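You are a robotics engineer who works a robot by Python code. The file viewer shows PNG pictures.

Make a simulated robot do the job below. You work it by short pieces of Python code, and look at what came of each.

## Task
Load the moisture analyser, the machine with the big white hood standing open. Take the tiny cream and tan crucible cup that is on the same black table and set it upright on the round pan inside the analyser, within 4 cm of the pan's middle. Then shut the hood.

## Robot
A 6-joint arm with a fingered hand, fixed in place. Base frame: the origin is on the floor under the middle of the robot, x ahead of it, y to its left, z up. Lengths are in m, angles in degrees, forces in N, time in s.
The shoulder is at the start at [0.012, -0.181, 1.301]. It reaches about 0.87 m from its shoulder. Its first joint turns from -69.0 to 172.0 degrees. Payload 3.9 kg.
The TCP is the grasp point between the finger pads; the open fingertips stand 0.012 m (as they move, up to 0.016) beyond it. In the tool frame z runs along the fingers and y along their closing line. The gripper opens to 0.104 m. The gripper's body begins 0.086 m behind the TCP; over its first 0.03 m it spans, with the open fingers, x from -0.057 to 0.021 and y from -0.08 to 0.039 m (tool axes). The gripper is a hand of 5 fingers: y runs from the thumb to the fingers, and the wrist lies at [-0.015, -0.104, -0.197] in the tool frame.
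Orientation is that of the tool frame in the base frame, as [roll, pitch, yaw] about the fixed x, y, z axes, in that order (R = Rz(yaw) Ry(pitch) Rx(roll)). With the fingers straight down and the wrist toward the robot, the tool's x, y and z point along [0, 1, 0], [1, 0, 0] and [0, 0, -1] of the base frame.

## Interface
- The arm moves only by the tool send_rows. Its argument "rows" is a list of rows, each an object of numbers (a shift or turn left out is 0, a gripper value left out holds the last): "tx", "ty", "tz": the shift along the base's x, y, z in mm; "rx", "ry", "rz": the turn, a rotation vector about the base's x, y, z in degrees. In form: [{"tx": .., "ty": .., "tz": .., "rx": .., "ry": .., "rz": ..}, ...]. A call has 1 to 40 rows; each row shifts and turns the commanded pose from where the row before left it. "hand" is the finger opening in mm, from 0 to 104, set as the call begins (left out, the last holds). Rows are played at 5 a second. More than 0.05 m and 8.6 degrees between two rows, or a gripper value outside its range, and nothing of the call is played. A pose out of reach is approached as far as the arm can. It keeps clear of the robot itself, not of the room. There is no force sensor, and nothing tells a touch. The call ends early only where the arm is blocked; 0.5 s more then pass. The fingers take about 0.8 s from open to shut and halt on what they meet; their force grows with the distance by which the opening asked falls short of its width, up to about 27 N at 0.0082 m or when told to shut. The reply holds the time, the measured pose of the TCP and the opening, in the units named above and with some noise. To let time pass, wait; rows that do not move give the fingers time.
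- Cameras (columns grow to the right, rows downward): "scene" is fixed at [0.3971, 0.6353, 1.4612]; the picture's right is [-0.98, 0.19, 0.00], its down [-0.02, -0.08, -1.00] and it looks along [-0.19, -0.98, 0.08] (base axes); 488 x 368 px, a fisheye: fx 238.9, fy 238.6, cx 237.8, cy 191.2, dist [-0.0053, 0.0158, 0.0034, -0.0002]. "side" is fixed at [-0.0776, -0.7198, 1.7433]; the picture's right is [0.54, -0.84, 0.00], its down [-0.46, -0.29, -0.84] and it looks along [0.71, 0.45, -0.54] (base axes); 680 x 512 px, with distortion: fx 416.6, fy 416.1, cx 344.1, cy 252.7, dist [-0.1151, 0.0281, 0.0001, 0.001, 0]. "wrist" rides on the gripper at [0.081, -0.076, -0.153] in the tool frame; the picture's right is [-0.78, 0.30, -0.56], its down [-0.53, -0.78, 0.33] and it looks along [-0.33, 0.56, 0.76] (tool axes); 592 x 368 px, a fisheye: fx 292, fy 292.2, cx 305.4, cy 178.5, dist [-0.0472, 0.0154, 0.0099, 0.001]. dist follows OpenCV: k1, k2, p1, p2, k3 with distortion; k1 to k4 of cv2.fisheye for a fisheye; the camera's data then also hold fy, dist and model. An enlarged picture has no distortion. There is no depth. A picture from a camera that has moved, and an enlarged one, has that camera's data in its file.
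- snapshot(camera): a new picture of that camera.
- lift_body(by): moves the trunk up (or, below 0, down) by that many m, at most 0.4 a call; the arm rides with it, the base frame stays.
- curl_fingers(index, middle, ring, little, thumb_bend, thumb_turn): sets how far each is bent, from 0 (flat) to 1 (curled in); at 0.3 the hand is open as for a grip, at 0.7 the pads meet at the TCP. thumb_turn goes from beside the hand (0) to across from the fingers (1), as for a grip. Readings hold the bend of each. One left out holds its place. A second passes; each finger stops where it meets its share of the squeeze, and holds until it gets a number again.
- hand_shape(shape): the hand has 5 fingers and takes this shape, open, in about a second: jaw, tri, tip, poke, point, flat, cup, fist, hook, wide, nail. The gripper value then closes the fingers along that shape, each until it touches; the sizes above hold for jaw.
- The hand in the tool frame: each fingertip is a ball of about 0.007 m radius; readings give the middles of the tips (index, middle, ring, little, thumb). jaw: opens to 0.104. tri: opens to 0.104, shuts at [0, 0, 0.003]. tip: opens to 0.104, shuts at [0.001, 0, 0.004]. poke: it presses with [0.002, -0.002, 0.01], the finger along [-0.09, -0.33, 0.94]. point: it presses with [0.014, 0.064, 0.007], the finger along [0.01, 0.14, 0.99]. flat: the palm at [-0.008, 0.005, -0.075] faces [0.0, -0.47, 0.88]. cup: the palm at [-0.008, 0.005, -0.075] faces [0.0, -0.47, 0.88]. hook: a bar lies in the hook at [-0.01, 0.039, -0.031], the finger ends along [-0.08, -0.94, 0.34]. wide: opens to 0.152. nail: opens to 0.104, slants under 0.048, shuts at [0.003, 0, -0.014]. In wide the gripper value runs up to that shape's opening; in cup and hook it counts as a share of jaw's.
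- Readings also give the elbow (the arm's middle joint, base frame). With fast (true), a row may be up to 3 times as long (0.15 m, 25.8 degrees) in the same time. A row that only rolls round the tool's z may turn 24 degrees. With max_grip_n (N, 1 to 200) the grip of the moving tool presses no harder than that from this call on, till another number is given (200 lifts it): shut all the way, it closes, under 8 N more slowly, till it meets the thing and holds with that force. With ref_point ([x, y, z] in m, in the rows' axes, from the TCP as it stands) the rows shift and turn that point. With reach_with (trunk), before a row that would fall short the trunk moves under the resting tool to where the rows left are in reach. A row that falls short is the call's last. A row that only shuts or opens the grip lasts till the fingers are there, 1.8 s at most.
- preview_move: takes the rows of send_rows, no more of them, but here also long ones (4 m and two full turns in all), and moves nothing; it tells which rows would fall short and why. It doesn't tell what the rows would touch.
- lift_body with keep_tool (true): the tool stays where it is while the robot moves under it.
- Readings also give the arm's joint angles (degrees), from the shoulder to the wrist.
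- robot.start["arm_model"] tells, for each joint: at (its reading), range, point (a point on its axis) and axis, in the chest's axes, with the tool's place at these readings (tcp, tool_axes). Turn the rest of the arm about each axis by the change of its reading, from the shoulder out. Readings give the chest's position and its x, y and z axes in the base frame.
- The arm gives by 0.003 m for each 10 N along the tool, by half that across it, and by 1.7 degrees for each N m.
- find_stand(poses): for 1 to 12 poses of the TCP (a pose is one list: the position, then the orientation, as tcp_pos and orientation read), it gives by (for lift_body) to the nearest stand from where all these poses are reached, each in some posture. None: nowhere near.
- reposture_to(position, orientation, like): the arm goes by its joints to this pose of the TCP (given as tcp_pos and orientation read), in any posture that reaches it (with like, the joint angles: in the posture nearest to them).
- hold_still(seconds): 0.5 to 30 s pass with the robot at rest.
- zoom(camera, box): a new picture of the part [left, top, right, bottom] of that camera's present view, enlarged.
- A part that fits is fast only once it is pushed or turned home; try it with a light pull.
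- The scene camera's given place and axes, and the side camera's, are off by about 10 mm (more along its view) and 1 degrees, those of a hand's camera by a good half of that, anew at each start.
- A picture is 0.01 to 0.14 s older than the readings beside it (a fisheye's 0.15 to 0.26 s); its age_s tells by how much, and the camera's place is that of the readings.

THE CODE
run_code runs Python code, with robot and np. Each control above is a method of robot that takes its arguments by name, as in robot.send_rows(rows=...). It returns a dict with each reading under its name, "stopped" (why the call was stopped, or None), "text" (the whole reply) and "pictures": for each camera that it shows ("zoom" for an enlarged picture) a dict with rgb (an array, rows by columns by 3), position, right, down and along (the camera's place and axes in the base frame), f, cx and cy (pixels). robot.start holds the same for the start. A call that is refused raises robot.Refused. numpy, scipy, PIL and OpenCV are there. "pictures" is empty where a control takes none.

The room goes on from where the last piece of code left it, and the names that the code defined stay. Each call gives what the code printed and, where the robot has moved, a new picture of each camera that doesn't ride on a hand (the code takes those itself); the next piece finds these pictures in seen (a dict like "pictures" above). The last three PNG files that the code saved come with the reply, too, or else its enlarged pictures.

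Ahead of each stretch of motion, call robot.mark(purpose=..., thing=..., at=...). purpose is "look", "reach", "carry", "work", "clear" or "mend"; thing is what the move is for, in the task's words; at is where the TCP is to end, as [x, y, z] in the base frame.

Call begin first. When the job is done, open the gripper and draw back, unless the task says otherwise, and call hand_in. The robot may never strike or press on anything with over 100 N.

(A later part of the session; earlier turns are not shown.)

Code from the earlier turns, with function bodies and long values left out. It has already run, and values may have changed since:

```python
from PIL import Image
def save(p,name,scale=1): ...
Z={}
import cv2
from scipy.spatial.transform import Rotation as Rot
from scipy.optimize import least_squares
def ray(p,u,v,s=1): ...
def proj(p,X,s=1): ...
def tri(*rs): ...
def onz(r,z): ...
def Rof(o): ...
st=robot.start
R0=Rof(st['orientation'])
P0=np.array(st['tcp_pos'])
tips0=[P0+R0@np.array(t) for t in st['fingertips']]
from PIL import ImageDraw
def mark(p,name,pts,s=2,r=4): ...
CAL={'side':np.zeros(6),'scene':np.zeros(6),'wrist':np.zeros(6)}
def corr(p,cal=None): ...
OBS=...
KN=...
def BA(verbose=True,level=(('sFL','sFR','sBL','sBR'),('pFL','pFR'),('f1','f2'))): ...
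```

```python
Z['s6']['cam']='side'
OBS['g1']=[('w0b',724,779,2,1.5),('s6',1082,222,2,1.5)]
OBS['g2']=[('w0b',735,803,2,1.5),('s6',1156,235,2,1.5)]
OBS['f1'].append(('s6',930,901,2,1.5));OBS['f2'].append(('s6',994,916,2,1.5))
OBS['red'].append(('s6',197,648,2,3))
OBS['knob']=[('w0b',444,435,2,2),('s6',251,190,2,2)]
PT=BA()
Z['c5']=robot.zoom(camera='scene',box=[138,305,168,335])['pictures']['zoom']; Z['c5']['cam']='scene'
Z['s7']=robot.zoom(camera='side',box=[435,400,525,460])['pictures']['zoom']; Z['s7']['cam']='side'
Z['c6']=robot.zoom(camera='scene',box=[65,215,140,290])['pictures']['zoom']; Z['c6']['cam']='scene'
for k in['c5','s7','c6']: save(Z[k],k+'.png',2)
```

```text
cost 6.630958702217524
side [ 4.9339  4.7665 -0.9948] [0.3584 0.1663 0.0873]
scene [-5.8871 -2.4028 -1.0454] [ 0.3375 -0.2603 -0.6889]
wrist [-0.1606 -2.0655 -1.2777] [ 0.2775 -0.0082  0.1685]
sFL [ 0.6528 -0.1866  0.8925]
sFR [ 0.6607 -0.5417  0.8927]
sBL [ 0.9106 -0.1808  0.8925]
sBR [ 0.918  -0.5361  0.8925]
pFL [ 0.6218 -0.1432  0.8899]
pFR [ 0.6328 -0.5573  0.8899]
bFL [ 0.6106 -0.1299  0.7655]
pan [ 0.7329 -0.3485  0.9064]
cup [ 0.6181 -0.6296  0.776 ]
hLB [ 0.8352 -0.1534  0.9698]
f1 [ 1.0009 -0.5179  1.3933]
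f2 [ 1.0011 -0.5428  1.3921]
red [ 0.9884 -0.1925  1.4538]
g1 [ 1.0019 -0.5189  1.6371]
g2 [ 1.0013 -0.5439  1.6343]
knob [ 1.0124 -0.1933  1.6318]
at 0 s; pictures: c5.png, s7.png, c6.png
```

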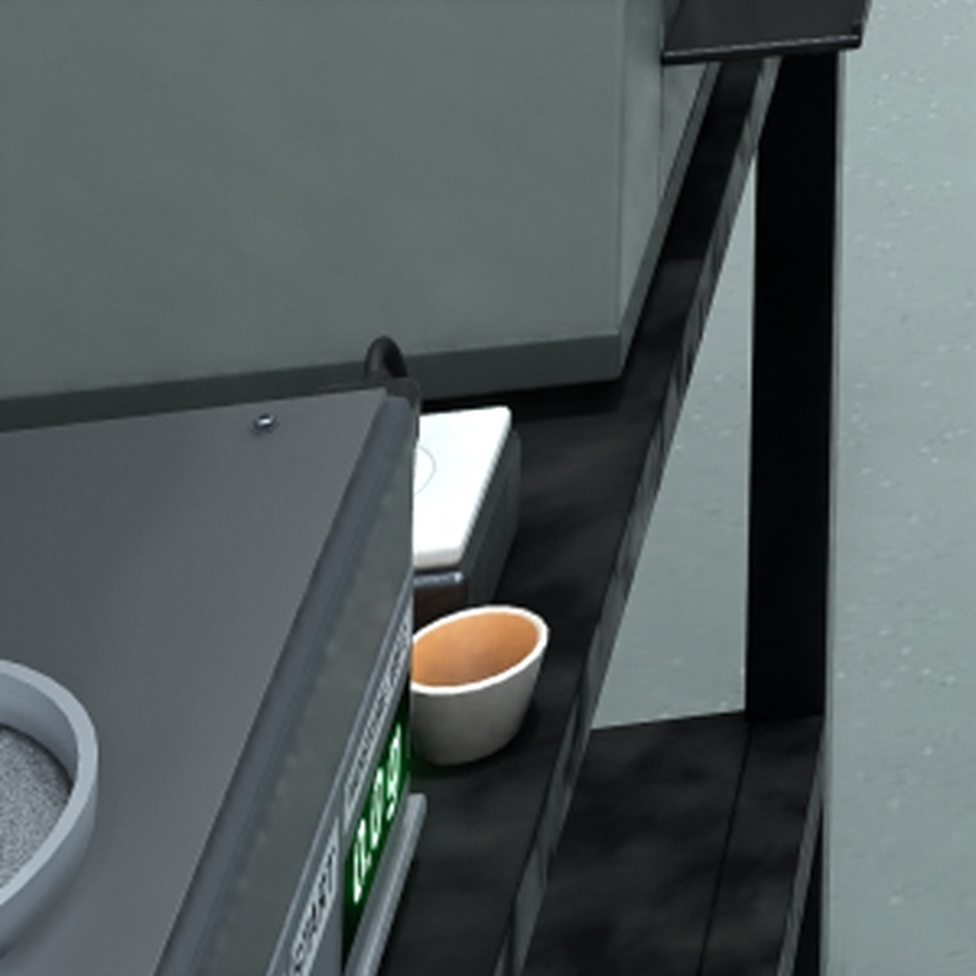

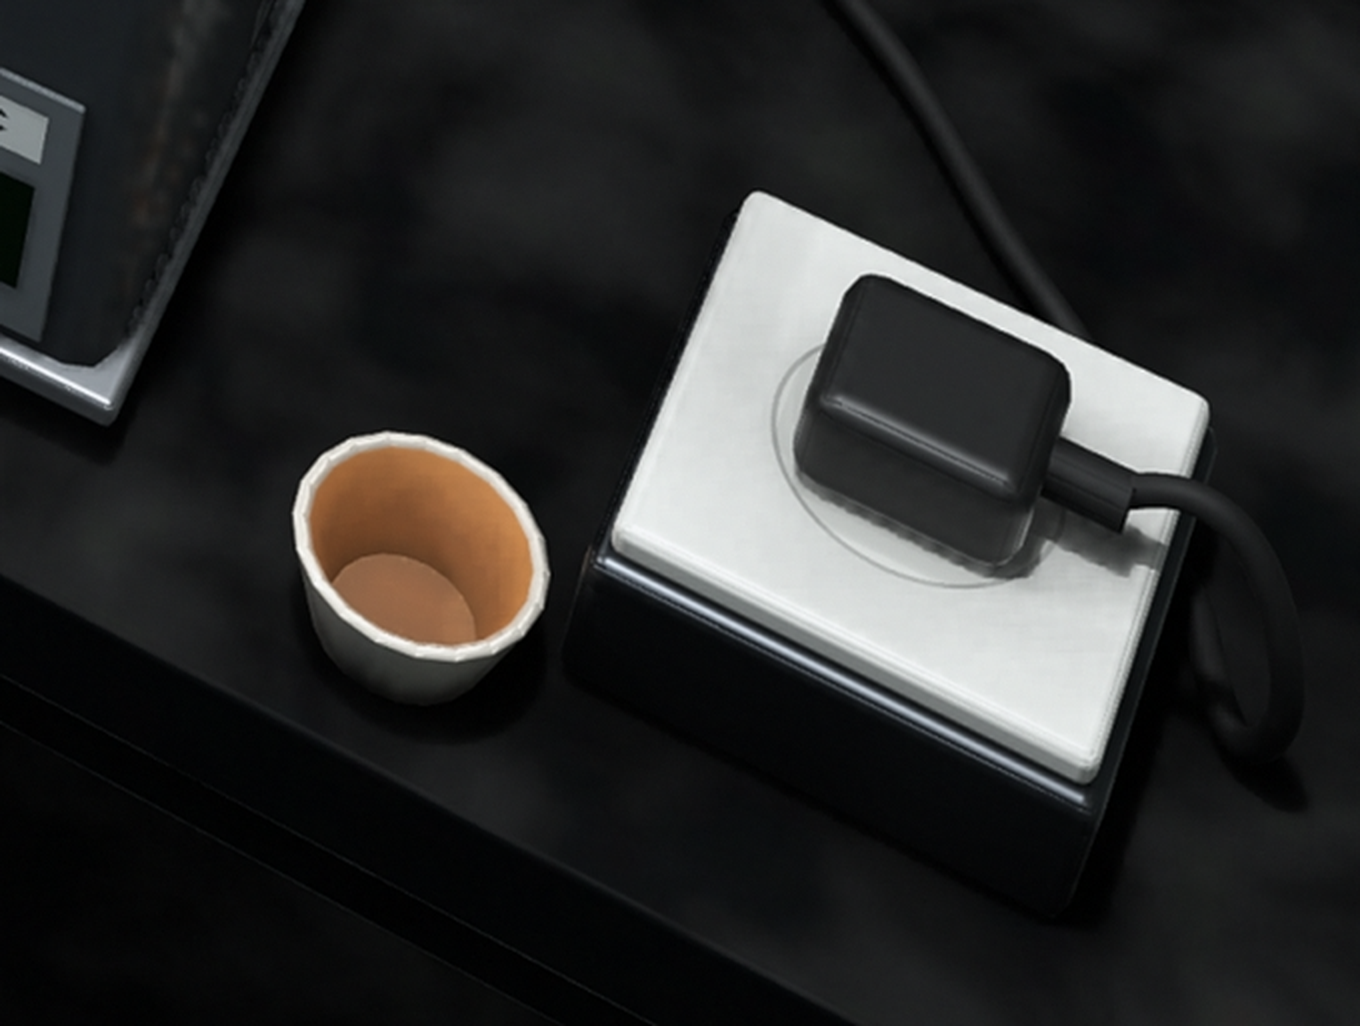

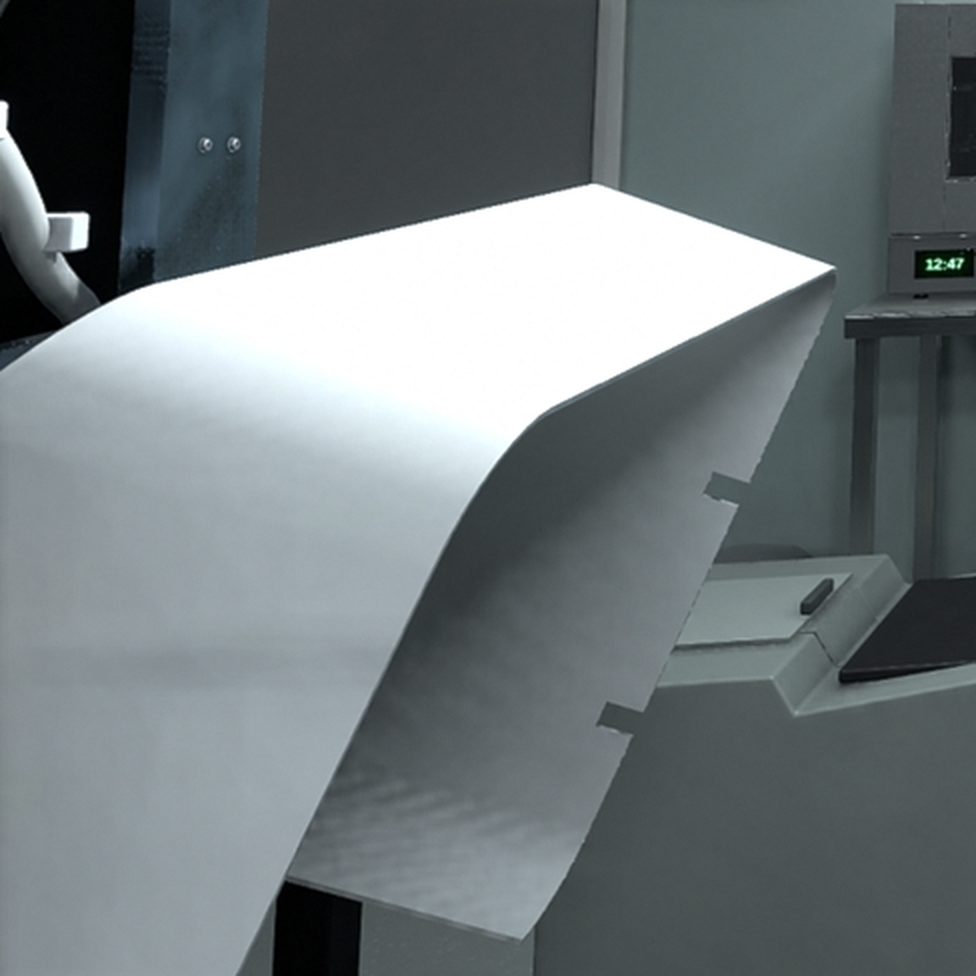

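```python
C={k:corr(Z[k]) for k in Z}
def T(*a): return tri(*[ray(C[k],u,v,2) for k,u,v in a])
print('cup rim',T(('s7',421,546),('c5',474,651)))
print('sock top FL',T(('s7',617,528),('c5',460,548)))
print('sock top FR',T(('s7',1098,762),('c5',510,408)))
zr=0.776
pts=np.array([onz(ray(C['s7'],u,v,2),zr) for u,v in[(294,515),(325,449),(388,432),(462,449),(522,500),(549,572),(530,630),(462,660),(385,646),(322,600)]])
def circ(p):
    A=np.c_[2*p[:,:2],np.ones(len(p))]; s=np.linalg.lstsq(A,(p[:,:2]**2).sum(1),rcond=None)[0]; return s[:2],np.sqrt(s[2]+s[0]**2+s[1]**2)
print('rim',circ(pts))
for z in(.735,.74,.745,.75,.755):
    pts=np.array([onz(ray(C['s7'],u,v,2),z) for u,v in[(332,582),(355,560),(385,554),(420,562),(455,585),(474,620)]])
    pb=np.array([onz(ray(C['s7'],u,v,2),z) for u,v in[(330,655),(365,688),(410,704),(445,701),(470,687)]])
    print(z,'inner',circ(pts),'outer',circ(pb), 'sockfoot',onz(ray(C['s7'],562,660,2),z),onz(ray(C['s7'],1060,915,2),z),'base corner',onz(ray(C['s7'],110,425,2),z))
for u,v in[(755,190),(1210,400),(617,528),(1098,762)]: print('sock',onz(ray(C['s7'],u,v,2),.79))
for u,v in[(0,575),(700,990)]: print('edge',onz(ray(C['s7'],u,v,2),.745))
pp=np.array([onz(ray(C['s3'],u,v,2),.9064) for u,v in[(523,375),(560,314),(630,299),(715,315),(762,385),(730,446),(650,465),(570,444)]]);print('pan',circ(pp))
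print('notch1',T(('s4',1090,725),('c6',738,505)))
print('notch2',T(('s4',1063,885),('c6',632,735)))
print('hood front edge left',T(('s4',165,274),('c6',545,412),('w0z',640,455)))
print('hood front edge right',T(('s4',1010,485),('c6',835,268)))
print('hood top edge left',T(('s4',305,94),('c6',150,285)))
print('hood top edge right',T(('s4',1130,258),('c6',595,183)))
print('hood RB', T(('s4',1050,738),('c3',592,446)))
print('printer FL foot',T(('s1',2*512,2*505),('c5',621,378)))
```

```text
cup rim (array([ 0.6182, -0.6294,  0.7753]), [0.0004, 0.0004])
sock top FL (array([ 0.6286, -0.6589,  0.7913]), [0.0005, 0.0005])
sock top FR (array([ 0.6289, -0.7417,  0.7924]), [0.0004, 0.0004])
rim (array([ 0.6183, -0.6292]), np.float64(0.022509718081345872))
0.735 inner (array([ 0.6308, -0.6279]), np.float64(0.01354099666149643)) outer (array([ 0.6298, -0.6281]), np.float64(0.015580466139120433)) sockfoot [ 0.6391 -0.6554  0.735 ] [ 0.6389 -0.7449  0.735 ] base corner [ 0.64   -0.5674  0.735 ]
0.74 inner (array([ 0.6273, -0.6284]), np.float64(0.013473782687554786)) outer (array([ 0.6263, -0.6285]), np.float64(0.015503128770800297)) sockfoot [ 0.6356 -0.6557  0.74  ] [ 0.6354 -0.7448  0.74  ] base corner [ 0.6365 -0.5682  0.74  ]
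0.745 inner (array([ 0.6238, -0.6288]), np.float64(0.013406568713624799)) outer (array([ 0.6228, -0.629 ]), np.float64(0.015425791402654085)) sockfoot [ 0.632 -0.656  0.745] [ 0.6319 -0.7446  0.745 ] base corner [ 0.6329 -0.5689  0.745 ]
0.75 inner (array([ 0.6203, -0.6292]), np.float64(0.013339354739648387)) outer (array([ 0.6193, -0.6294]), np.float64(0.015348454034382434)) sockfoot [ 0.6285 -0.6563  0.75  ] [ 0.6283 -0.7445  0.75  ] base corner [ 0.6294 -0.5696  0.75  ]
0.755 inner (array([ 0.6168, -0.6297]), np.float64(0.013272140765677126)) outer (array([ 0.6159, -0.6298]), np.float64(0.015271116666143376)) sockfoot [ 0.625  -0.6566  0.755 ] [ 0.6248 -0.7443  0.755 ] base corner [ 0.6259 -0.5704  0.755 ]
sock [ 0.7126 -0.6592  0.79  ]
sock [ 0.713  -0.7415  0.79  ]
sock [ 0.6302 -0.6589  0.79  ]
sock [ 0.6312 -0.7419  0.79  ]
edge [ 0.5928 -0.5632  0.745 ]
edge [ 0.5846 -0.6956  0.745 ]
pan (array([ 0.7355, -0.3464]), np.float64(0.055685934324264164))
notch1 (array([ 0.7613, -0.5844,  1.1808]), [0.0012, 0.0012])
notch2 (array([ 0.8097, -0.5817,  1.0567]), [0.0003, 0.0003])
hood front edge left (array([ 0.6945, -0.1264,  1.3129]), [0.014, 0.0115, 0.0169])
hood front edge right (array([ 0.7031, -0.5442,  1.3175]), [0.0003, 0.0003])
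hood top edge left (array([ 0.8172, -0.1442,  1.3667]), [0.0, 0.0])
hood top edge right (array([ 0.828 , -0.5471,  1.3675]), [0.0003, 0.0003])
hood RB (array([ 0.9564, -0.5339,  1.0223]), [0.0107, 0.0107])
printer FL foot (array([ 0.6118, -0.8142,  0.7705]), [0.0109, 0.0109])
at 0 s; pictures: none, as the robot has not moved
```

```python
AM=st['arm_model']
CH0=np.array(st['chest position']); CA=np.array(st['chest axes']).T
def fk(q,dz=0,all=False):
    Rm=np.eye(3); t=np.zeros(3); pts=[]
    for i in range(7):
        a=np.array(AM['axis'][i]); p=np.array(AM['point'][i])
        pts.append(Rm@p+t)
        if np.linalg.norm(a)<.5: continue
        Ri=Rot.from_rotvec(a/np.linalg.norm(a)*np.radians(q[i]-AM['at'][i])).as_matrix()
        t=Rm@(p-Ri@p)+t; Rm=Rm@Ri
    o=CH0+[0,0,dz]
    P=o+CA@(Rm@np.array(AM['tcp'])+t); R=CA@Rm@np.array(AM['tool_axes']).T
    if all: return P,R,[o+CA@p for p in pts]
    return P,R
print(fk(AM['at']))
rng=np.array(AM['range']); idx=[0,1,3,4,5,6]
def ik(P,R,dz,q0):
    q0=np.array(q0,float)
    def f(x):
        q=np.zeros(7);q[idx]=x; p,r=fk(q,dz)
        return np.r_[(p-P)*1000,np.degrees(Rot.from_matrix(r@R.T).as_rotvec())*3]
    s=least_squares(f,np.clip(q0[idx],rng[idx,0]+.01,rng[idx,1]-.01),bounds=(rng[idx,0],rng[idx,1]))
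    q=np.zeros(7);q[idx]=s.x; return q,np.linalg.norm(s.fun)
def Rg(psi,theta,phi):
    # closing line heading psi, pitched up by theta, hand leaning toward tool +x by phi
    B=np.array([[0,1,0],[1,0,0],[0,0,-1]],float).T
    return Rot.from_euler('z',psi,degrees=True).as_matrix()@Rot.from_euler('y',-theta,degrees=True).as_matrix()@Rot.from_euler('x',-phi,degrees=True).as_matrix()@B
def eul(R): return Rot.from_matrix(R).as_euler('xyz',degrees=True)
G=np.array([.618,-.629,.766])
for nm,R in [('A',Rg(0,5,20)),('A2',Rg(-5,8,12)),('D',Rg(-112,0,-35)),('D2',Rg(-112,0,-28))]:
    print(nm,'wrist',G+R@[-.015,-.104,-.197],'cam',G+R@[.081,-.076,-.153])
    print(robot.find_stand(poses=[list(G)+list(eul(R))])['text'])
# back plate + hinge
for u,v in[(450,740),(975,920)]: print('backplate foot',onz(ray(C['s4'],u,v,2),.889))
def onx(r,x,yaw=0.025):
    o,d=r; n=np.array([1,yaw,0]); return o+d*(x+yaw*-.35-n@o)/(n@d)
for x in(.94,.95,.96,.97):
    print(x,[onx(ray(C['s4'],u,v,2),x) for u,v in[(512,575),(953,705),(457,558),(1028,722)]])
print('plate BL',T(('s3',478,42),('c3',246,924)))
print('backplate top L',T(('s4',457,558),('c3',246,724)))
```

```text
(array([ 0.5074, -0.0269,  1.5896]), array([[-0.0001,  1.    , -0.0006],
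       [ 1.    , -0.    , -0.0034],
       [-0.0034, -0.0006, -1.    ]]))
A wrist [ 0.4978 -0.5757  0.9465] cam [ 0.5322 -0.5006  0.875 ]
by: -0.4
A2 wrist [ 0.4905 -0.5915  0.9454] cam [ 0.5343 -0.5102  0.8869]
by: -0.4
D wrist [ 0.5408 -0.4856  0.9188] cam [ 0.6266 -0.5505  0.9378]
by: -0.4
D2 wrist [ 0.5589 -0.493   0.9329] cam [ 0.6462 -0.5584  0.9391]
by: -0.4
backplate foot [ 0.9567 -0.1659  0.889 ]
backplate foot [ 0.9656 -0.5149  0.889 ]
0.94 [array([ 0.9366, -0.2145,  1.0438]), array([ 0.9434, -0.4841,  1.0457]), array([ 0.9357, -0.1771,  1.0441]), array([ 0.9444, -0.5246,  1.0491])]
0.95 [array([ 0.9465, -0.2096,  1.037 ]), array([ 0.9533, -0.4818,  1.0389]), array([ 0.9455, -0.1718,  1.0373]), array([ 0.9543, -0.5227,  1.0424])]
0.96 [array([ 0.9564, -0.2047,  1.0302]), array([ 0.9632, -0.4796,  1.032 ]), array([ 0.9554, -0.1665,  1.0305]), array([ 0.9643, -0.5208,  1.0356])]
0.97 [array([ 0.9662, -0.1998,  1.0233]), array([ 0.9732, -0.4773,  1.0252]), array([ 0.9653, -0.1613,  1.0236]), array([ 0.9742, -0.519 ,  1.0288])]
plate BL (array([ 0.9395, -0.1377,  0.8904]), [0.0007, 0.0007])
backplate top L (array([ 0.9669, -0.1564,  1.0091]), [0.0111, 0.0111])
at 0 s; pictures: scene, side
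```

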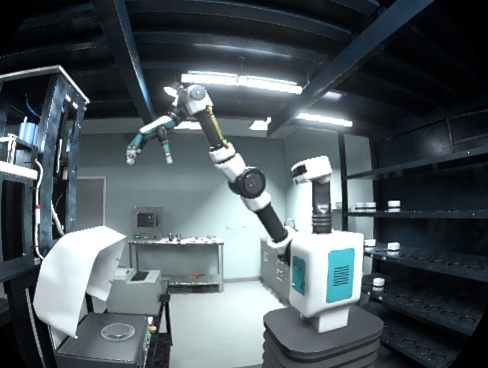

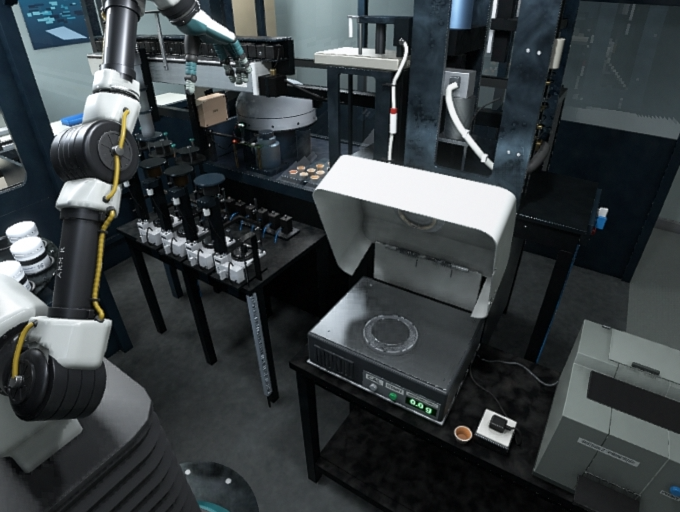

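```python
Z['c7']=robot.zoom(camera='scene',box=[115,65,240,190])['pictures']['zoom']; Z['c7']['cam']='scene'
C={k:corr(Z[k]) for k in Z}
pts=[P0+R0@np.array(t) for t in [[0,0,0],[.081,-.076,-.153],[-.015,-.104,-.197]]]
mark(C['c7'],'c7.png',pts)
def tool(X): return R0.T@(X-P0)
def onplane_tool(k,u,v,xt):
    o,d=ray(C[k],u,v,2); o=tool(o); d=R0.T@d; return o+d*(xt-o[0])/d[0]
for n,u,v,xt in[('iDIP',264,689,.015),('iPIP',302,601,.017),('iMCP',368,447,.014),('mPIP',240,596,-.001),('mDIP',229,703,-.003),('tIP',688,686,.008),('tMCP',650,570,0),('tbase',598,400,.01),('heel',735,440,0),('wr1',665,200,-.01),('wr2',790,400,-.01),('back',600,280,0)]:
    print(n,onplane_tool('c4',u,v,xt))
for n,u,v,xt in[('lPIP',855,549,-.054),('lDIP',894,623,-.051),('lMCP',775,395,-.05),('iPIP',722,581,0),('iDIP',766,688,-.001),('tIP',434,729,-.008),('heel',300,310,-.03)]:
    print(n,onplane_tool('s5',u,v,xt))
for nm,R in [('A',Rg(0,5,20)),('D',Rg(-112,0,-35)),('D2',Rg(-112,0,-28))]:
    for dz in(-.25,-.3,-.35,-.4):
        for q0 in([50,30,0,40,0,-60,0],[50,30,0,40,90,-60,-90],[50,30,0,40,-90,-60,90]):
            q,e=ik(G,R,dz,q0); print(nm,dz,q.round(0),round(e,1))
```

```text
iDIP [ 0.015   0.053  -0.0117]
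iPIP [ 0.017   0.044  -0.0351]
iMCP [ 0.014   0.0296 -0.0784]
mPIP [-0.001   0.0637 -0.0403]
mDIP [-0.003   0.0661 -0.0115]
tIP [ 0.008  -0.0528 -0.0191]
tMCP [ 0.     -0.0413 -0.0531]
tbase [ 0.01   -0.0278 -0.0968]
heel [ 0.     -0.0634 -0.0915]
wr1 [-0.01   -0.0423 -0.1635]
wr2 [-0.01   -0.0777 -0.1077]
back [ 0.     -0.0264 -0.1346]
lPIP [-0.054   0.0358 -0.0488]
lDIP [-0.051   0.048  -0.0318]
lMCP [-0.05    0.0217 -0.0805]
iPIP [ 0.      0.0444 -0.0377]
iDIP [-0.001   0.0524 -0.0133]
tIP [-0.008  -0.0519 -0.0195]
heel [-0.03   -0.0815 -0.1022]
A -0.25 [ 60.  35.   0.  35.  22. -53. -35.] 0.0
A -0.25 [ 60.  35.   0.  35.  22. -53. -35.] 0.0
A -0.25 [ 60.  35.   0.  35.  22. -53. -35.] 0.0
A -0.3 [ 62.  36.   0.  41.  21. -60. -34.] 0.0
A -0.3 [ 62.  36.   0.  41.  21. -60. -34.] 0.0
A -0.3 [ 62.  36.   0.  41.  21. -60. -34.] 0.0
A -0.35 [ 66.  36.   0.  42.  19. -66. -34.] 0.0
A -0.35 [ 66.  36.   0.  42.  19. -66. -34.] 0.0
A -0.35 [ 66.  36.   0.  42.  19. -66. -34.] 0.0
A -0.4 [ 74.  35.   0.  40.  16. -70. -35.] 0.0
A -0.4 [ 74.  35.   0.  40.  16. -70. -35.] 0.0
A -0.4 [ 74.  35.   0.  40.  16. -70. -35.] 0.0
D -0.25 [ 57.  25.   0.  30. -29. -62. 114.] 0.0
D -0.25 [ 55.  37.   0.  42. 164.  69. -80.] 0.0
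D -0.25 [ 57.  25.   0.  30. -29. -62. 114.] 0.0
D -0.3 [ 59.  26.   0.  37. -27. -69. 108.] 0.0
D -0.3 [ 58.  38.   0.  47. 164.  75. -83.] 1.5
D -0.3 [ 59.  26.   0.  37. -27. -69. 108.] 0.0
D -0.35 [ 62.  27.   0.  40. -27. -74. 104.] 0.0
D -0.35 [ 61.  38.   0.  50. 164.  80. -87.] 1.2
D -0.35 [ 62.  27.   0.  40. -27. -74. 104.] 0.0
D -0.4 [ 68.  27.   0.  40. -28. -78. 100.] 0.0
D -0.4 [ 96.  34.   0.   2. 142.  66. -83.] 20.0
D -0.4 [ 68.  27.   0.  40. -28. -78. 100.] 0.0
D2 -0.25 [ 72.  25.   0.   4. -36. -56. 114.] 1.2
D2 -0.25 [ 66.  35.   0.  27. 158.  67. -84.] 0.0
D2 -0.25 [ 72.  25.   0.   4. -36. -56. 114.] 1.2
D2 -0.3 [ 69.  25.   0.  20. -31. -68. 106.] 0.0
D2 -0.3 [ 66.  36.   0.  35. 160.  75. -88.] 0.0
D2 -0.3 [ 69.  25.   0.  20. -31. -68. 106.] 0.0
D2 -0.35 [ 72.  26.   0.  24. -30. -73. 101.] 0.0
D2 -0.35 [ 92.  34.   0.   2. 144.  65. -85.] 6.8
D2 -0.35 [ 72.  26.   0.  24. -30. -73. 101.] 0.0
D2 -0.4 [ 78.  26.   0.  23. -32. -76.  98.] 0.0
D2 -0.4 [ 78.  26.   0.  23. -32. -76.  98.] 0.0
D2 -0.4 [ 78.  26.   0.  23. -32. -76.  98.] 0.0
at 0 s; pictures: c7.png
```

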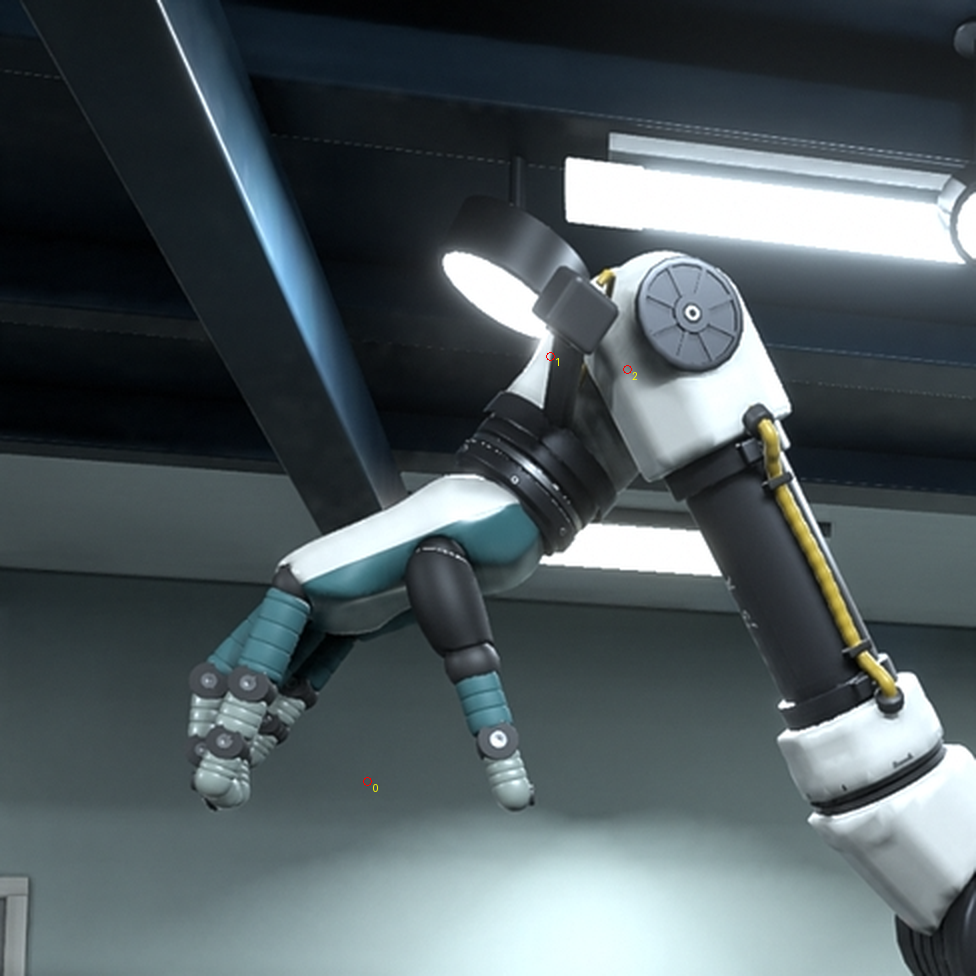

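```python
print('disc',tri(ray(corr(dict(st['pictures']['side'],cam='side')),208,181),ray(C['w0'],197,83,2)))
robot.mark(purpose='reach',thing='crucible cup',at=[0.618,-0.629,0.766])
r=robot.hand_shape(shape='tri'); print(r['text'])
def zoom(name,cam,box,r=None,s=2):
    z=robot.zoom(camera=cam,box=[int(b) for b in box]); p=z['pictures']['zoom']; p['cam']=cam
    if cam=='wrist': p['Rt']=Rof((z if 'orientation' in z else r)['orientation'])
    Z[name]=p; C[name]=corr(p); save(p,name+'.png',s); return z
zoom('c8','scene',[115,100,195,180]); zoom('s8','side',[160,0,290,110]); z=zoom('w8','wrist',[220,100,480,360],r)
print(z.keys())
```

```text
disc (array([0.8454, 0.4783, 1.147 ]), [0.0024, 0.0024])
time_s: 0.9
tcp_pos: [0.5044, -0.0328, 1.5927]
orientation: [180.0, -0.1, 90.1]
opening: 0.1022
shape: tri
bend: [0.31, 0.3, 0.92, 0.92, 0.3, 0.97]
fingertips: [[0.0091, 0.0579, 0.0035], [-0.0091, 0.0588, 0.0041], [-0.0254, -0.0087, -0.0502], [-0.0368, -0.0084, -0.0558], [0.0005, -0.0587, 0.0019]]
joint angles: [135.1, -18.4, 0.0, 14.3, 2.4, -111.5, 19.1]
elbow: [0.2151, -0.0792, 1.5429]
trunk travel left (down, up): [-0.403, 0.054]
chest position: [-0.0296, -0.0065, 1.3022]
chest axes: [[1.0, 0.0, -0.007], [0.0, 1.0, 0.0046], [0.007, -0.0046, 1.0]]
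dict_keys(['stopped', 'text', '1.69 times; it has an f, cx and cy of its own', 'pictures'])
at 1 s; pictures: scene, side, c8.png, s8.png, w8.png
```

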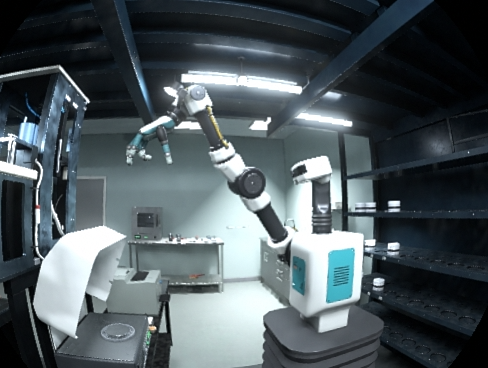

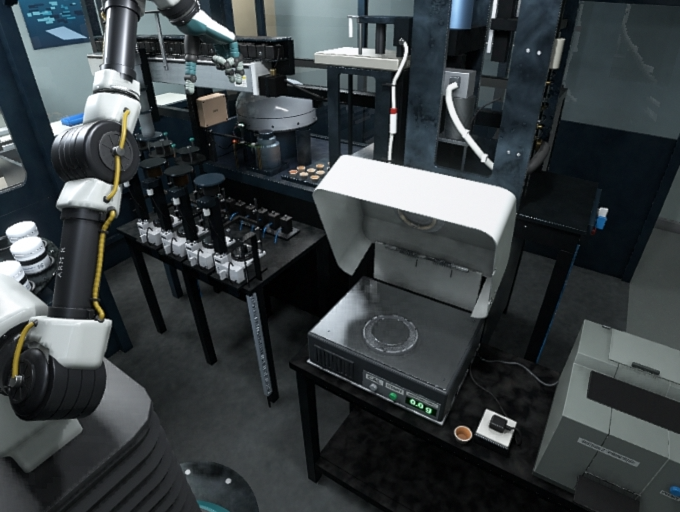

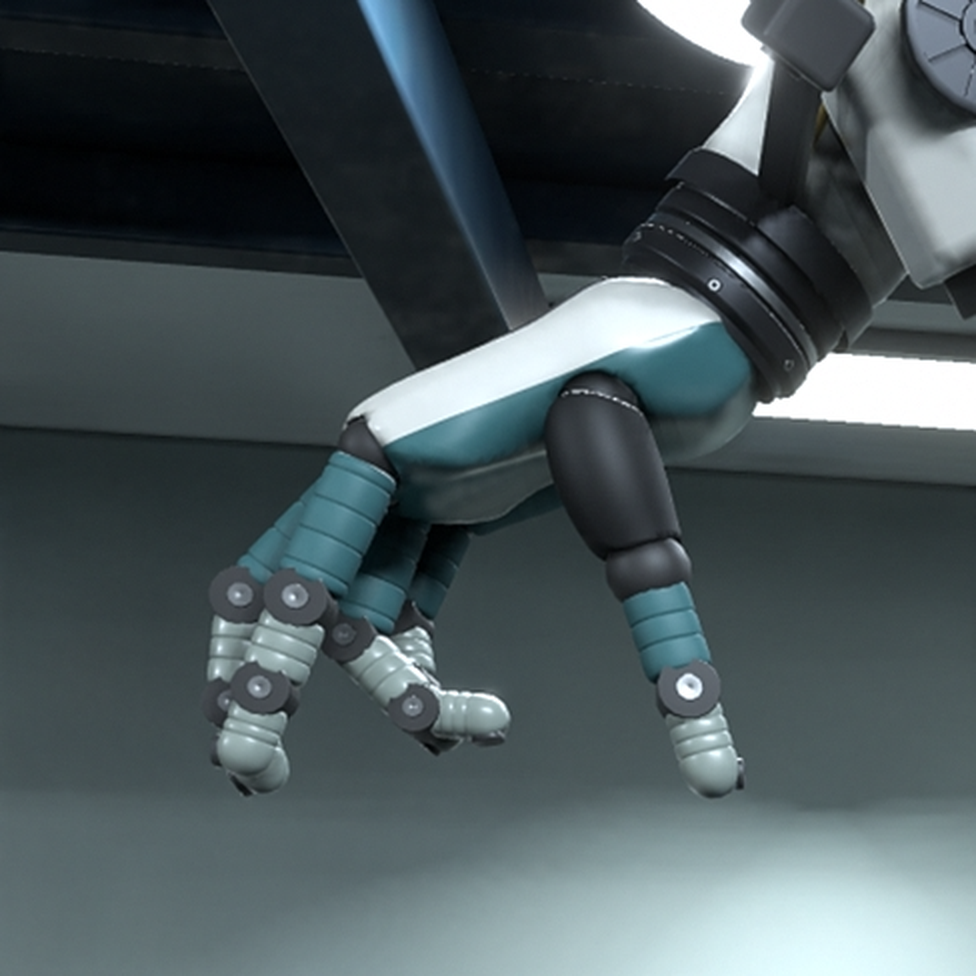

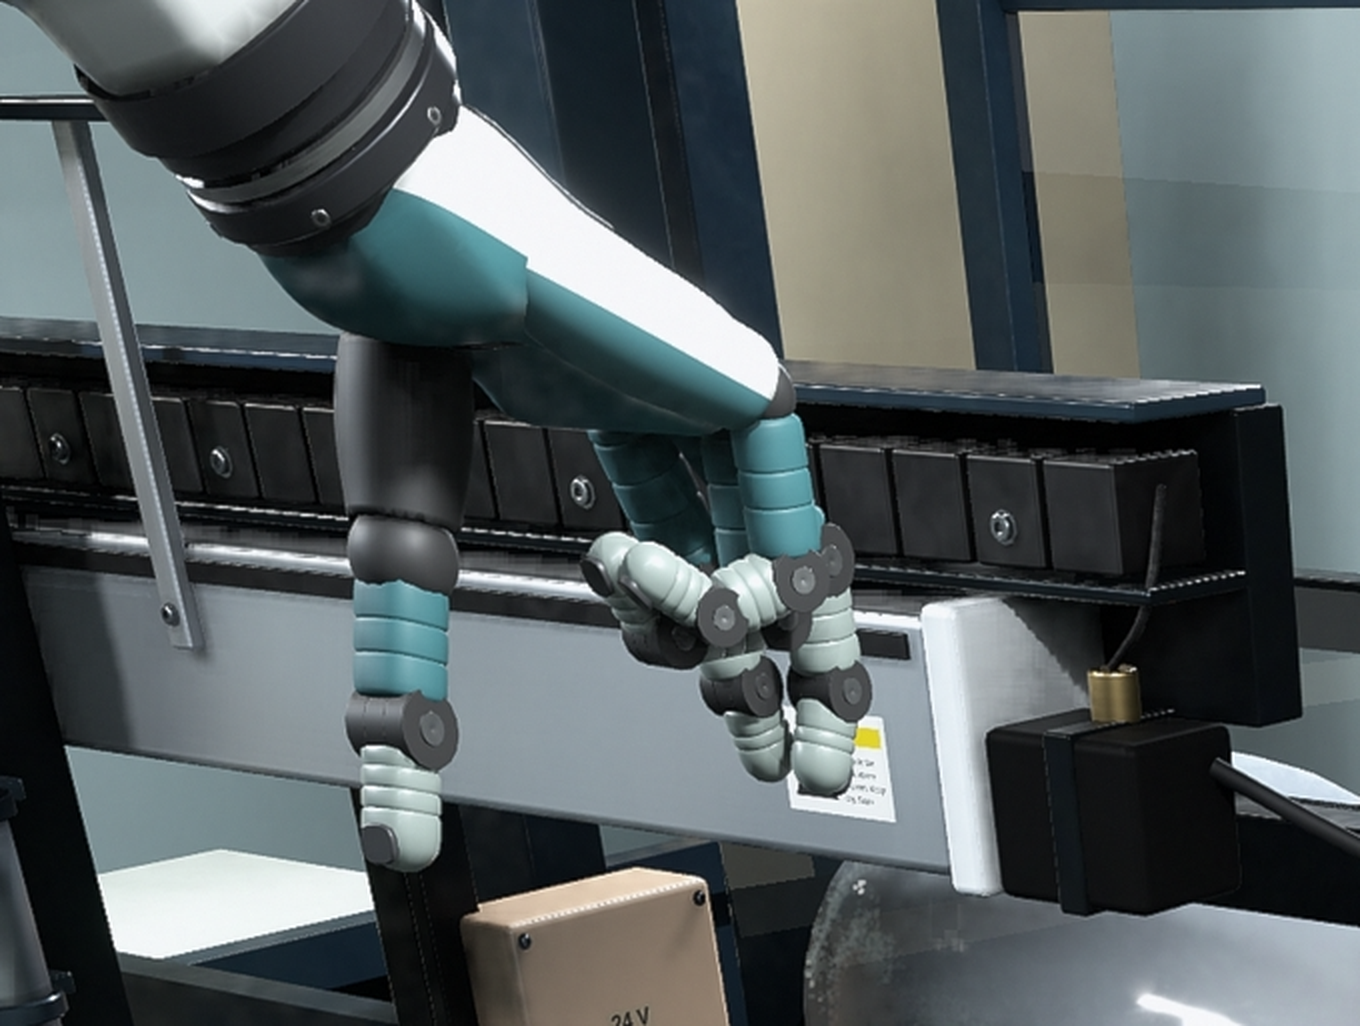

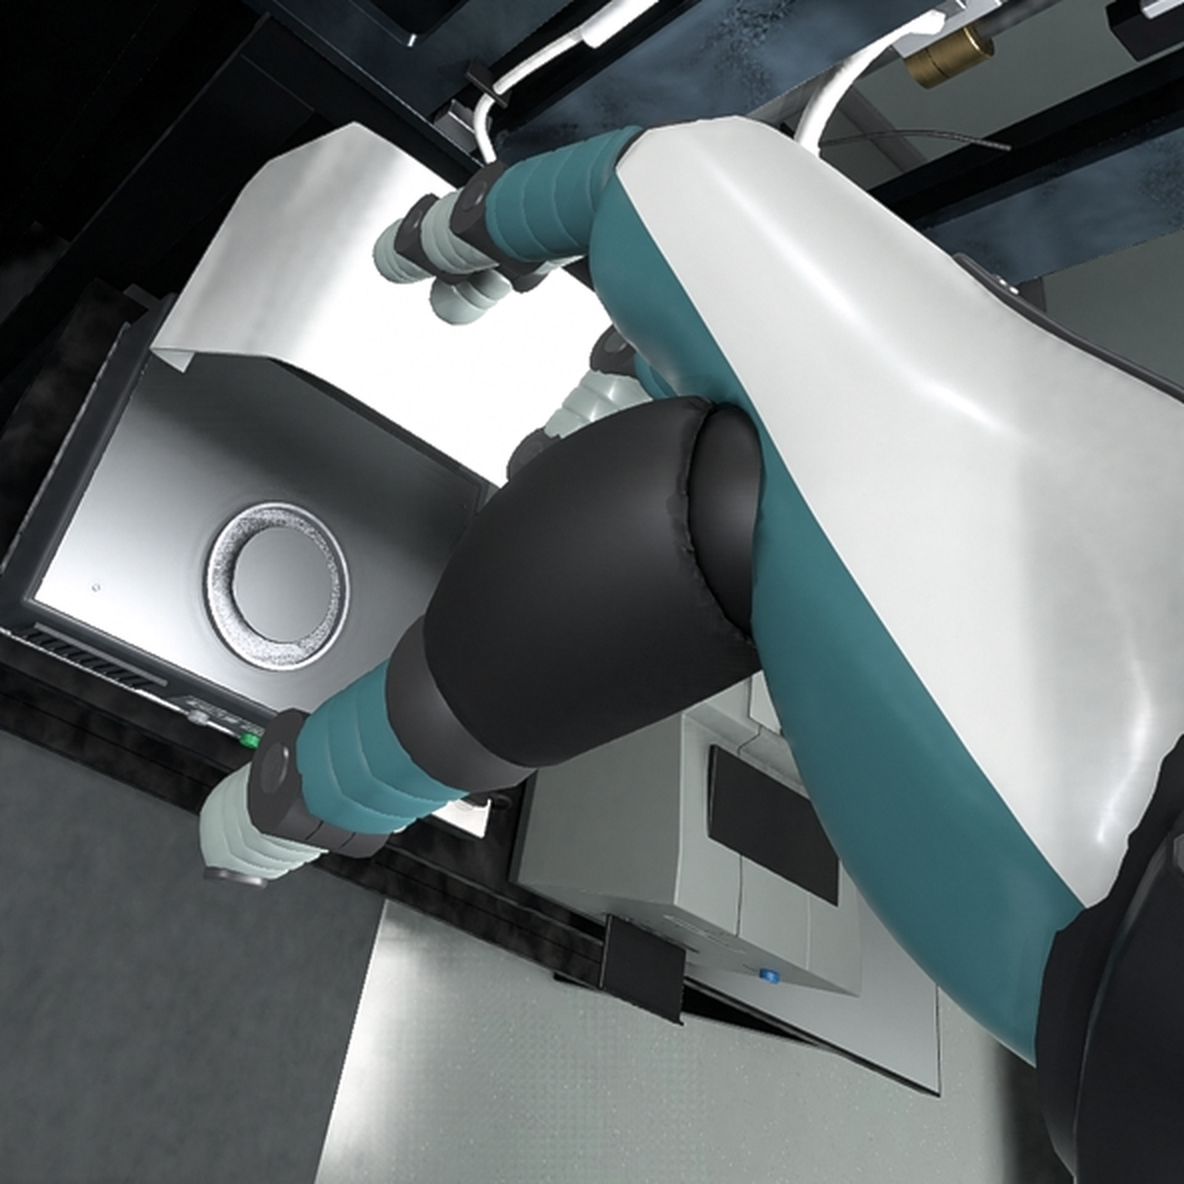

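```python
def seg(a,b,r,n=5): return [(np.array(a)*(1-t)+np.array(b)*t,r) for t in np.linspace(0,1,n)]
def handmodel(op):
    h=op/2+.007; k=(h-.007)/.052
    S={}
    S['index']=seg([.009,h,.0045],[.009,h+.002-.007*k,-.013],.008)+seg([.009,h+.002-.007*k,-.013],[.01,.025+.02*k,-.036],.009)+seg([.01,.025+.02*k,-.036],[.012,.03,-.078],.011)
    S['middle']=seg([-.009,h,.0045],[-.009,h+.008,-.012],.008)+seg([-.009,h+.008,-.012],[-.009,.042+.022*k,-.038],.009)+seg([-.009,.042+.022*k,-.038],[-.008,.032,-.078],.011)
    S['ring']=seg([-.027,.028,-.078],[-.027,.03,-.036],.01)+seg([-.027,.03,-.036],[-.026,.004,-.034],.009)+seg([-.026,.004,-.034],[-.025,-.009,-.05],.008)
    S['little']=seg([-.047,.022,-.08],[-.046,.024,-.045],.01)+seg([-.046,.024,-.045],[-.04,.003,-.041],.009)
    S['thumb']=seg([0,-h,.003],[0,-h+.005*k-.004*(1-k),-.02],.009)+seg([0,-h+.005*k-.004*(1-k),-.02],[.003,-.025-.016*k,-.053],.011)+seg([.003,-.025-.016*k,-.053],[.006,-.028,-.097],.016)
    S['palm']=sum([seg([x,.022,-.083],[x*.7-.004,-.05,-.118],.018) for x in(.005,-.017,-.04)],[])
    S['wrist']=seg([-.014,-.058,-.135],[-.015,-.104,-.197],.04)
    S['cam']=seg([.087,-.086,-.166],[.03,-.07,-.15],.022)
    return S
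def boxd(p,lo,hi):
    d=np.maximum(np.array(lo)-p,p-np.array(hi)); return np.linalg.norm(np.maximum(d,0))+min(d.max(),0)
BOX={'ana':([.618,-.569,.74],[.97,-.13,.892]),'sock':([.627,-.745,.74],[.716,-.656,.792]),'plug':([.65,-.75,.79],[.692,-.68,.818]),'table':([.585,-1.3,.7],[1.,-.06,.749]),'printer':([.62,-1.2,.74],[1.,-.82,1.0])}
def clear(P,R,op):
    S=handmodel(op); out={}
    for b,(lo,hi) in BOX.items():
        out[b]=min((round(1000*(boxd(P+R@c,lo,hi)-r)),n) for n in S for c,r in S[n])
    return out
G=np.array([.618,-.629,.768])
for psi in(-5,0,8,15):
  for th,ph in[(3,10),(3,16),(6,12),(6,18),(8,14)]:
    R=Rg(psi,th,ph); q,e=ik(G,R,-.33,[66,36,0,42,19,-66,-34])
    print(psi,th,ph,q.round(0),round(e,1),clear(G,R,.064))
```

```text
-5 3 10 [ 82.  35.   0.  15.  18. -58. -35.] 2.7 {'ana': (23, 'palm'), 'sock': (6, 'middle'), 'plug': (9, 'little'), 'table': (6, 'thumb'), 'printer': (142, 'little')}
-5 3 16 [ 72.  34.   0.  31.  16. -63. -31.] 0.0 {'ana': (13, 'palm'), 'sock': (6, 'middle'), 'plug': (13, 'little'), 'table': (6, 'index'), 'printer': (147, 'little')}
-5 6 12 [ 70.  36.   0.  34.  22. -63. -30.] 0.0 {'ana': (19, 'palm'), 'sock': (6, 'middle'), 'plug': (13, 'little'), 'table': (4, 'thumb'), 'printer': (144, 'little')}
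-5 6 18 [ 64.  36.   0.  42.  18. -63. -27.] 0.0 {'ana': (10, 'palm'), 'sock': (6, 'middle'), 'plug': (17, 'little'), 'table': (4, 'thumb'), 'printer': (150, 'little')}
-5 8 14 [ 64.  37.   0.  42.  23. -63. -28.] 0.0 {'ana': (16, 'palm'), 'sock': (6, 'middle'), 'plug': (16, 'little'), 'table': (3, 'thumb'), 'printer': (146, 'little')}
0 3 10 [ 82.  36.   0.  16.  22. -60. -41.] 5.5 {'ana': (23, 'palm'), 'sock': (8, 'ring'), 'plug': (8, 'little'), 'table': (6, 'thumb'), 'printer': (144, 'little')}
0 3 16 [ 74.  35.   0.  28.  20. -62. -38.] 0.0 {'ana': (13, 'palm'), 'sock': (9, 'middle'), 'plug': (13, 'little'), 'table': (6, 'index'), 'printer': (149, 'little')}
0 6 12 [ 73.  37.   0.  28.  26. -62. -39.] 0.0 {'ana': (20, 'palm'), 'sock': (9, 'middle'), 'plug': (11, 'little'), 'table': (4, 'thumb'), 'printer': (145, 'little')}
0 6 18 [ 65.  37.   0.  41.  23. -64. -34.] 0.0 {'ana': (11, 'palm'), 'sock': (9, 'middle'), 'plug': (17, 'little'), 'table': (4, 'thumb'), 'printer': (151, 'little')}
0 8 14 [ 66.  38.   0.  39.  28. -63. -35.] 0.0 {'ana': (17, 'palm'), 'sock': (9, 'middle'), 'plug': (15, 'little'), 'table': (3, 'thumb'), 'printer': (147, 'little')}
8 3 10 [ 81.  37.   0.  17.  28. -62. -51.] 11.1 {'ana': (20, 'index'), 'sock': (8, 'ring'), 'plug': (8, 'little'), 'table': (6, 'thumb'), 'printer': (147, 'little')}
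8 3 16 [ 82.  36.   0.  16.  24. -60. -52.] 1.5 {'ana': (12, 'palm'), 'sock': (11, 'ring'), 'plug': (14, 'little'), 'table': (6, 'index'), 'printer': (152, 'little')}
8 6 12 [ 81.  38.   0.  17.  30. -61. -52.] 3.6 {'ana': (18, 'index'), 'sock': (9, 'ring'), 'plug': (11, 'little'), 'table': (4, 'thumb'), 'printer': (148, 'little')}
8 6 18 [ 68.  38.   0.  36.  30. -64. -46.] 0.0 {'ana': (10, 'palm'), 'sock': (13, 'ring'), 'plug': (18, 'little'), 'table': (4, 'thumb'), 'printer': (154, 'little')}
8 8 14 [ 72.  39.   0.  30.  33. -63. -48.] 0.0 {'ana': (16, 'index'), 'sock': (11, 'ring'), 'plug': (14, 'little'), 'table': (3, 'thumb'), 'printer': (150, 'little')}
15 3 10 [ 81.  38.   0.  18.  32. -64. -58.] 17.0 {'ana': (18, 'index'), 'sock': (8, 'ring'), 'plug': (11, 'little'), 'table': (6, 'thumb'), 'printer': (150, 'little')}
15 3 16 [ 81.  37.   0.  17.  29. -62. -60.] 6.4 {'ana': (10, 'index'), 'sock': (11, 'ring'), 'plug': (17, 'little'), 'table': (6, 'index'), 'printer': (156, 'little')}
15 6 12 [ 80.  39.   0.  18.  35. -63. -60.] 9.9 {'ana': (16, 'index'), 'sock': (9, 'ring'), 'plug': (13, 'little'), 'table': (4, 'thumb'), 'printer': (151, 'little')}
15 6 18 [ 76.  38.   0.  25.  33. -63. -59.] 0.0 {'ana': (9, 'index'), 'sock': (13, 'ring'), 'plug': (19, 'little'), 'table': (4, 'thumb'), 'printer': (157, 'little')}
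15 8 14 [ 80.  39.   0.  18.  36. -62. -61.] 4.0 {'ana': (14, 'index'), 'sock': (10, 'ring'), 'plug': (15, 'little'), 'table': (2, 'thumb'), 'printer': (153, 'little')}
at 1 s; pictures: none, as the robot has not moved
```

```python
from scipy.spatial.transform import Slerp
from math import comb
def pose(r): return np.array(r['tcp_pos']),Rof(r['orientation'])
def bez(cp,t):
    n=len(cp)-1; return sum(comb(n,i)*(1-t)**(n-i)*t**i*np.array(c,float) for i,c in enumerate(cp))
def path(cp,Ra,Rb,n,rot_end=1.0,rot_start=0.0,ease=.25):
    ts=np.linspace(0,1,400); P=np.array([bez(cp,t) for t in ts]); L=np.r_[0,np.cumsum(np.linalg.norm(np.diff(P,axis=0),axis=1))]
    u=(np.arange(n)+.5)/n; v=np.clip(np.minimum(u,1-u)/ease,0,1)**.8; s=np.r_[0,np.cumsum(v)]/v.sum()
    sl=Slerp([0,1],Rot.from_matrix([Ra,Rb])); out=[]
    for si in s:
        p=np.array([np.interp(si*L[-1],L,P[:,k]) for k in range(3)])
        out.append((p,sl(np.clip((si-rot_start)/(rot_end-rot_start),0,1)).as_matrix()))
    return out
def rows_of(ps):
    rows=[]
    for (p0,r0),(p1,r1) in zip(ps[:-1],ps[1:]):
        d=(p1-p0)*1000; w=np.degrees(Rot.from_matrix(r1@r0.T).as_rotvec())
        assert np.linalg.norm(d)<50 and np.linalg.norm(w)<8.6,(d,w)
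        rows.append(dict(tx=float(d[0]),ty=float(d[1]),tz=float(d[2]),rx=float(w[0]),ry=float(w[1]),rz=float(w[2])))
    return rows
r=robot.lift_body(by=-0.35); print(r['text'])
P,R=pose(r)
RG=Rg(0,6,14); PRE=np.array([.614,-.629,.83])
ps=path([P,[.50,-.35,1.08],[.55,-.64,.95],PRE],R,RG,24,rot_end=.8)
rows=rows_of(ps)
print(robot.preview_move(rows=rows)['text'])
q=r['joint angles']
for p,rr in ps[::2]:
    q,e=ik(p,rr,-.35,q); c=clear(p,rr,.07); print(p,q.round(0),round(e,1),c['ana'],c['sock'])
```

```text
time_s: 5.6
tcp_pos: [0.6771, -0.0325, 0.9987]
orientation: [-157.8, -0.1, 89.9]
opening: 0.1022
shape: tri
bend: [0.31, 0.3, 0.95, 0.96, 0.3, 0.97]
fingertips: [[0.0091, 0.0579, 0.0035], [-0.0091, 0.0588, 0.0041], [-0.0252, -0.0072, -0.056], [-0.036, -0.0073, -0.061], [0.0003, -0.0603, 0.0021]]
joint angles: [135.2, -18.3, 0.0, 19.5, 1.9, -115.2, 19.1]
elbow: [0.3989, -0.0763, 1.0458]
trunk travel left (down, up): [-0.053, 0.404]
chest position: [0.08, -0.0044, 0.9252]
chest axes: [[0.9103, 0.0019, -0.4139], [0.0, 1.0, 0.0046], [0.4139, -0.0042, 0.9103]]
the hand was carried 0.174 m aside
would fall short: row 1, 2, 3, 4, 5, 6, 7, 8, 9, 10, 11, 12, 13, 14, 15, 16, 17, 18, 19 (row 1: joint 5 at its end (1 is at the shoulder); short by 0.003 m and 0.0 degrees; another posture of the arm reaches the last pose; with reach_with the robot looks for a place from which the rows are in reach)
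fingertips at the last pose, as now bent (base frame): [[0.675, -0.62, 0.827], [0.675, -0.638, 0.831], [0.604, -0.639, 0.885], [0.602, -0.648, 0.893], [0.557, -0.628, 0.819]]
[ 0.6771 -0.0325  0.9987] [109. -16.   0.  11.   0. -93.  18.] 43.2 (116, 'middle') (615, 'little')
[ 0.6688 -0.0477  1.0024] [110. -15.   0.  11.  -0. -94.  16.] 36.0 (109, 'middle') (603, 'little')
[ 0.6493 -0.0859  1.0105] [111. -13.   0.  10.  -1. -98.  13.] 19.3 (98, 'middle') (573, 'little')
[ 0.6227 -0.1454  1.0193] [116.  -9.   0.   2.  -2. -98.   7.] 2.4 (103, 'index') (527, 'little')
[ 0.5966 -0.2168  1.0239] [ 117.   -3.    0.    2.   -4. -100.   -0.] 24.3 (110, 'index') (473, 'little')
[ 0.5763 -0.2901  1.0219] [ 118.    4.    0.    2.   -5. -101.   -8.] 40.1 (110, 'index') (411, 'middle')
[ 0.5623 -0.3643  1.0126] [118.  12.   0.   2.  -5. -98. -16.] 48.9 (104, 'index') (346, 'middle')
[ 0.5556 -0.438   0.995 ] [117.  19.   0.   2.  -4. -93. -24.] 50.6 (90, 'index') (282, 'middle')
[ 0.557  -0.5089  0.9677] [115.  26.   0.   2.  -1. -85. -32.] 45.7 (66, 'index') (216, 'middle')
[ 0.5681 -0.5731  0.9286] [111.  32.   0.   2.   3. -75. -39.] 33.8 (27, 'index') (150, 'middle')
[ 0.5875 -0.6153  0.8827] [105.  35.   0.   2.   8. -66. -43.] 15.4 (25, 'index') (90, 'middle')
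[ 0.6057 -0.6287  0.8457] [100.  36.   0.   2.  11. -59. -44.] 5.2 (26, 'index') (51, 'middle')
[ 0.614 -0.629  0.83 ] [ 98.  35.   0.   2.  12. -57. -44.] 2.3 (21, 'index') (36, 'middle')
at 6 s; pictures: scene, side
```

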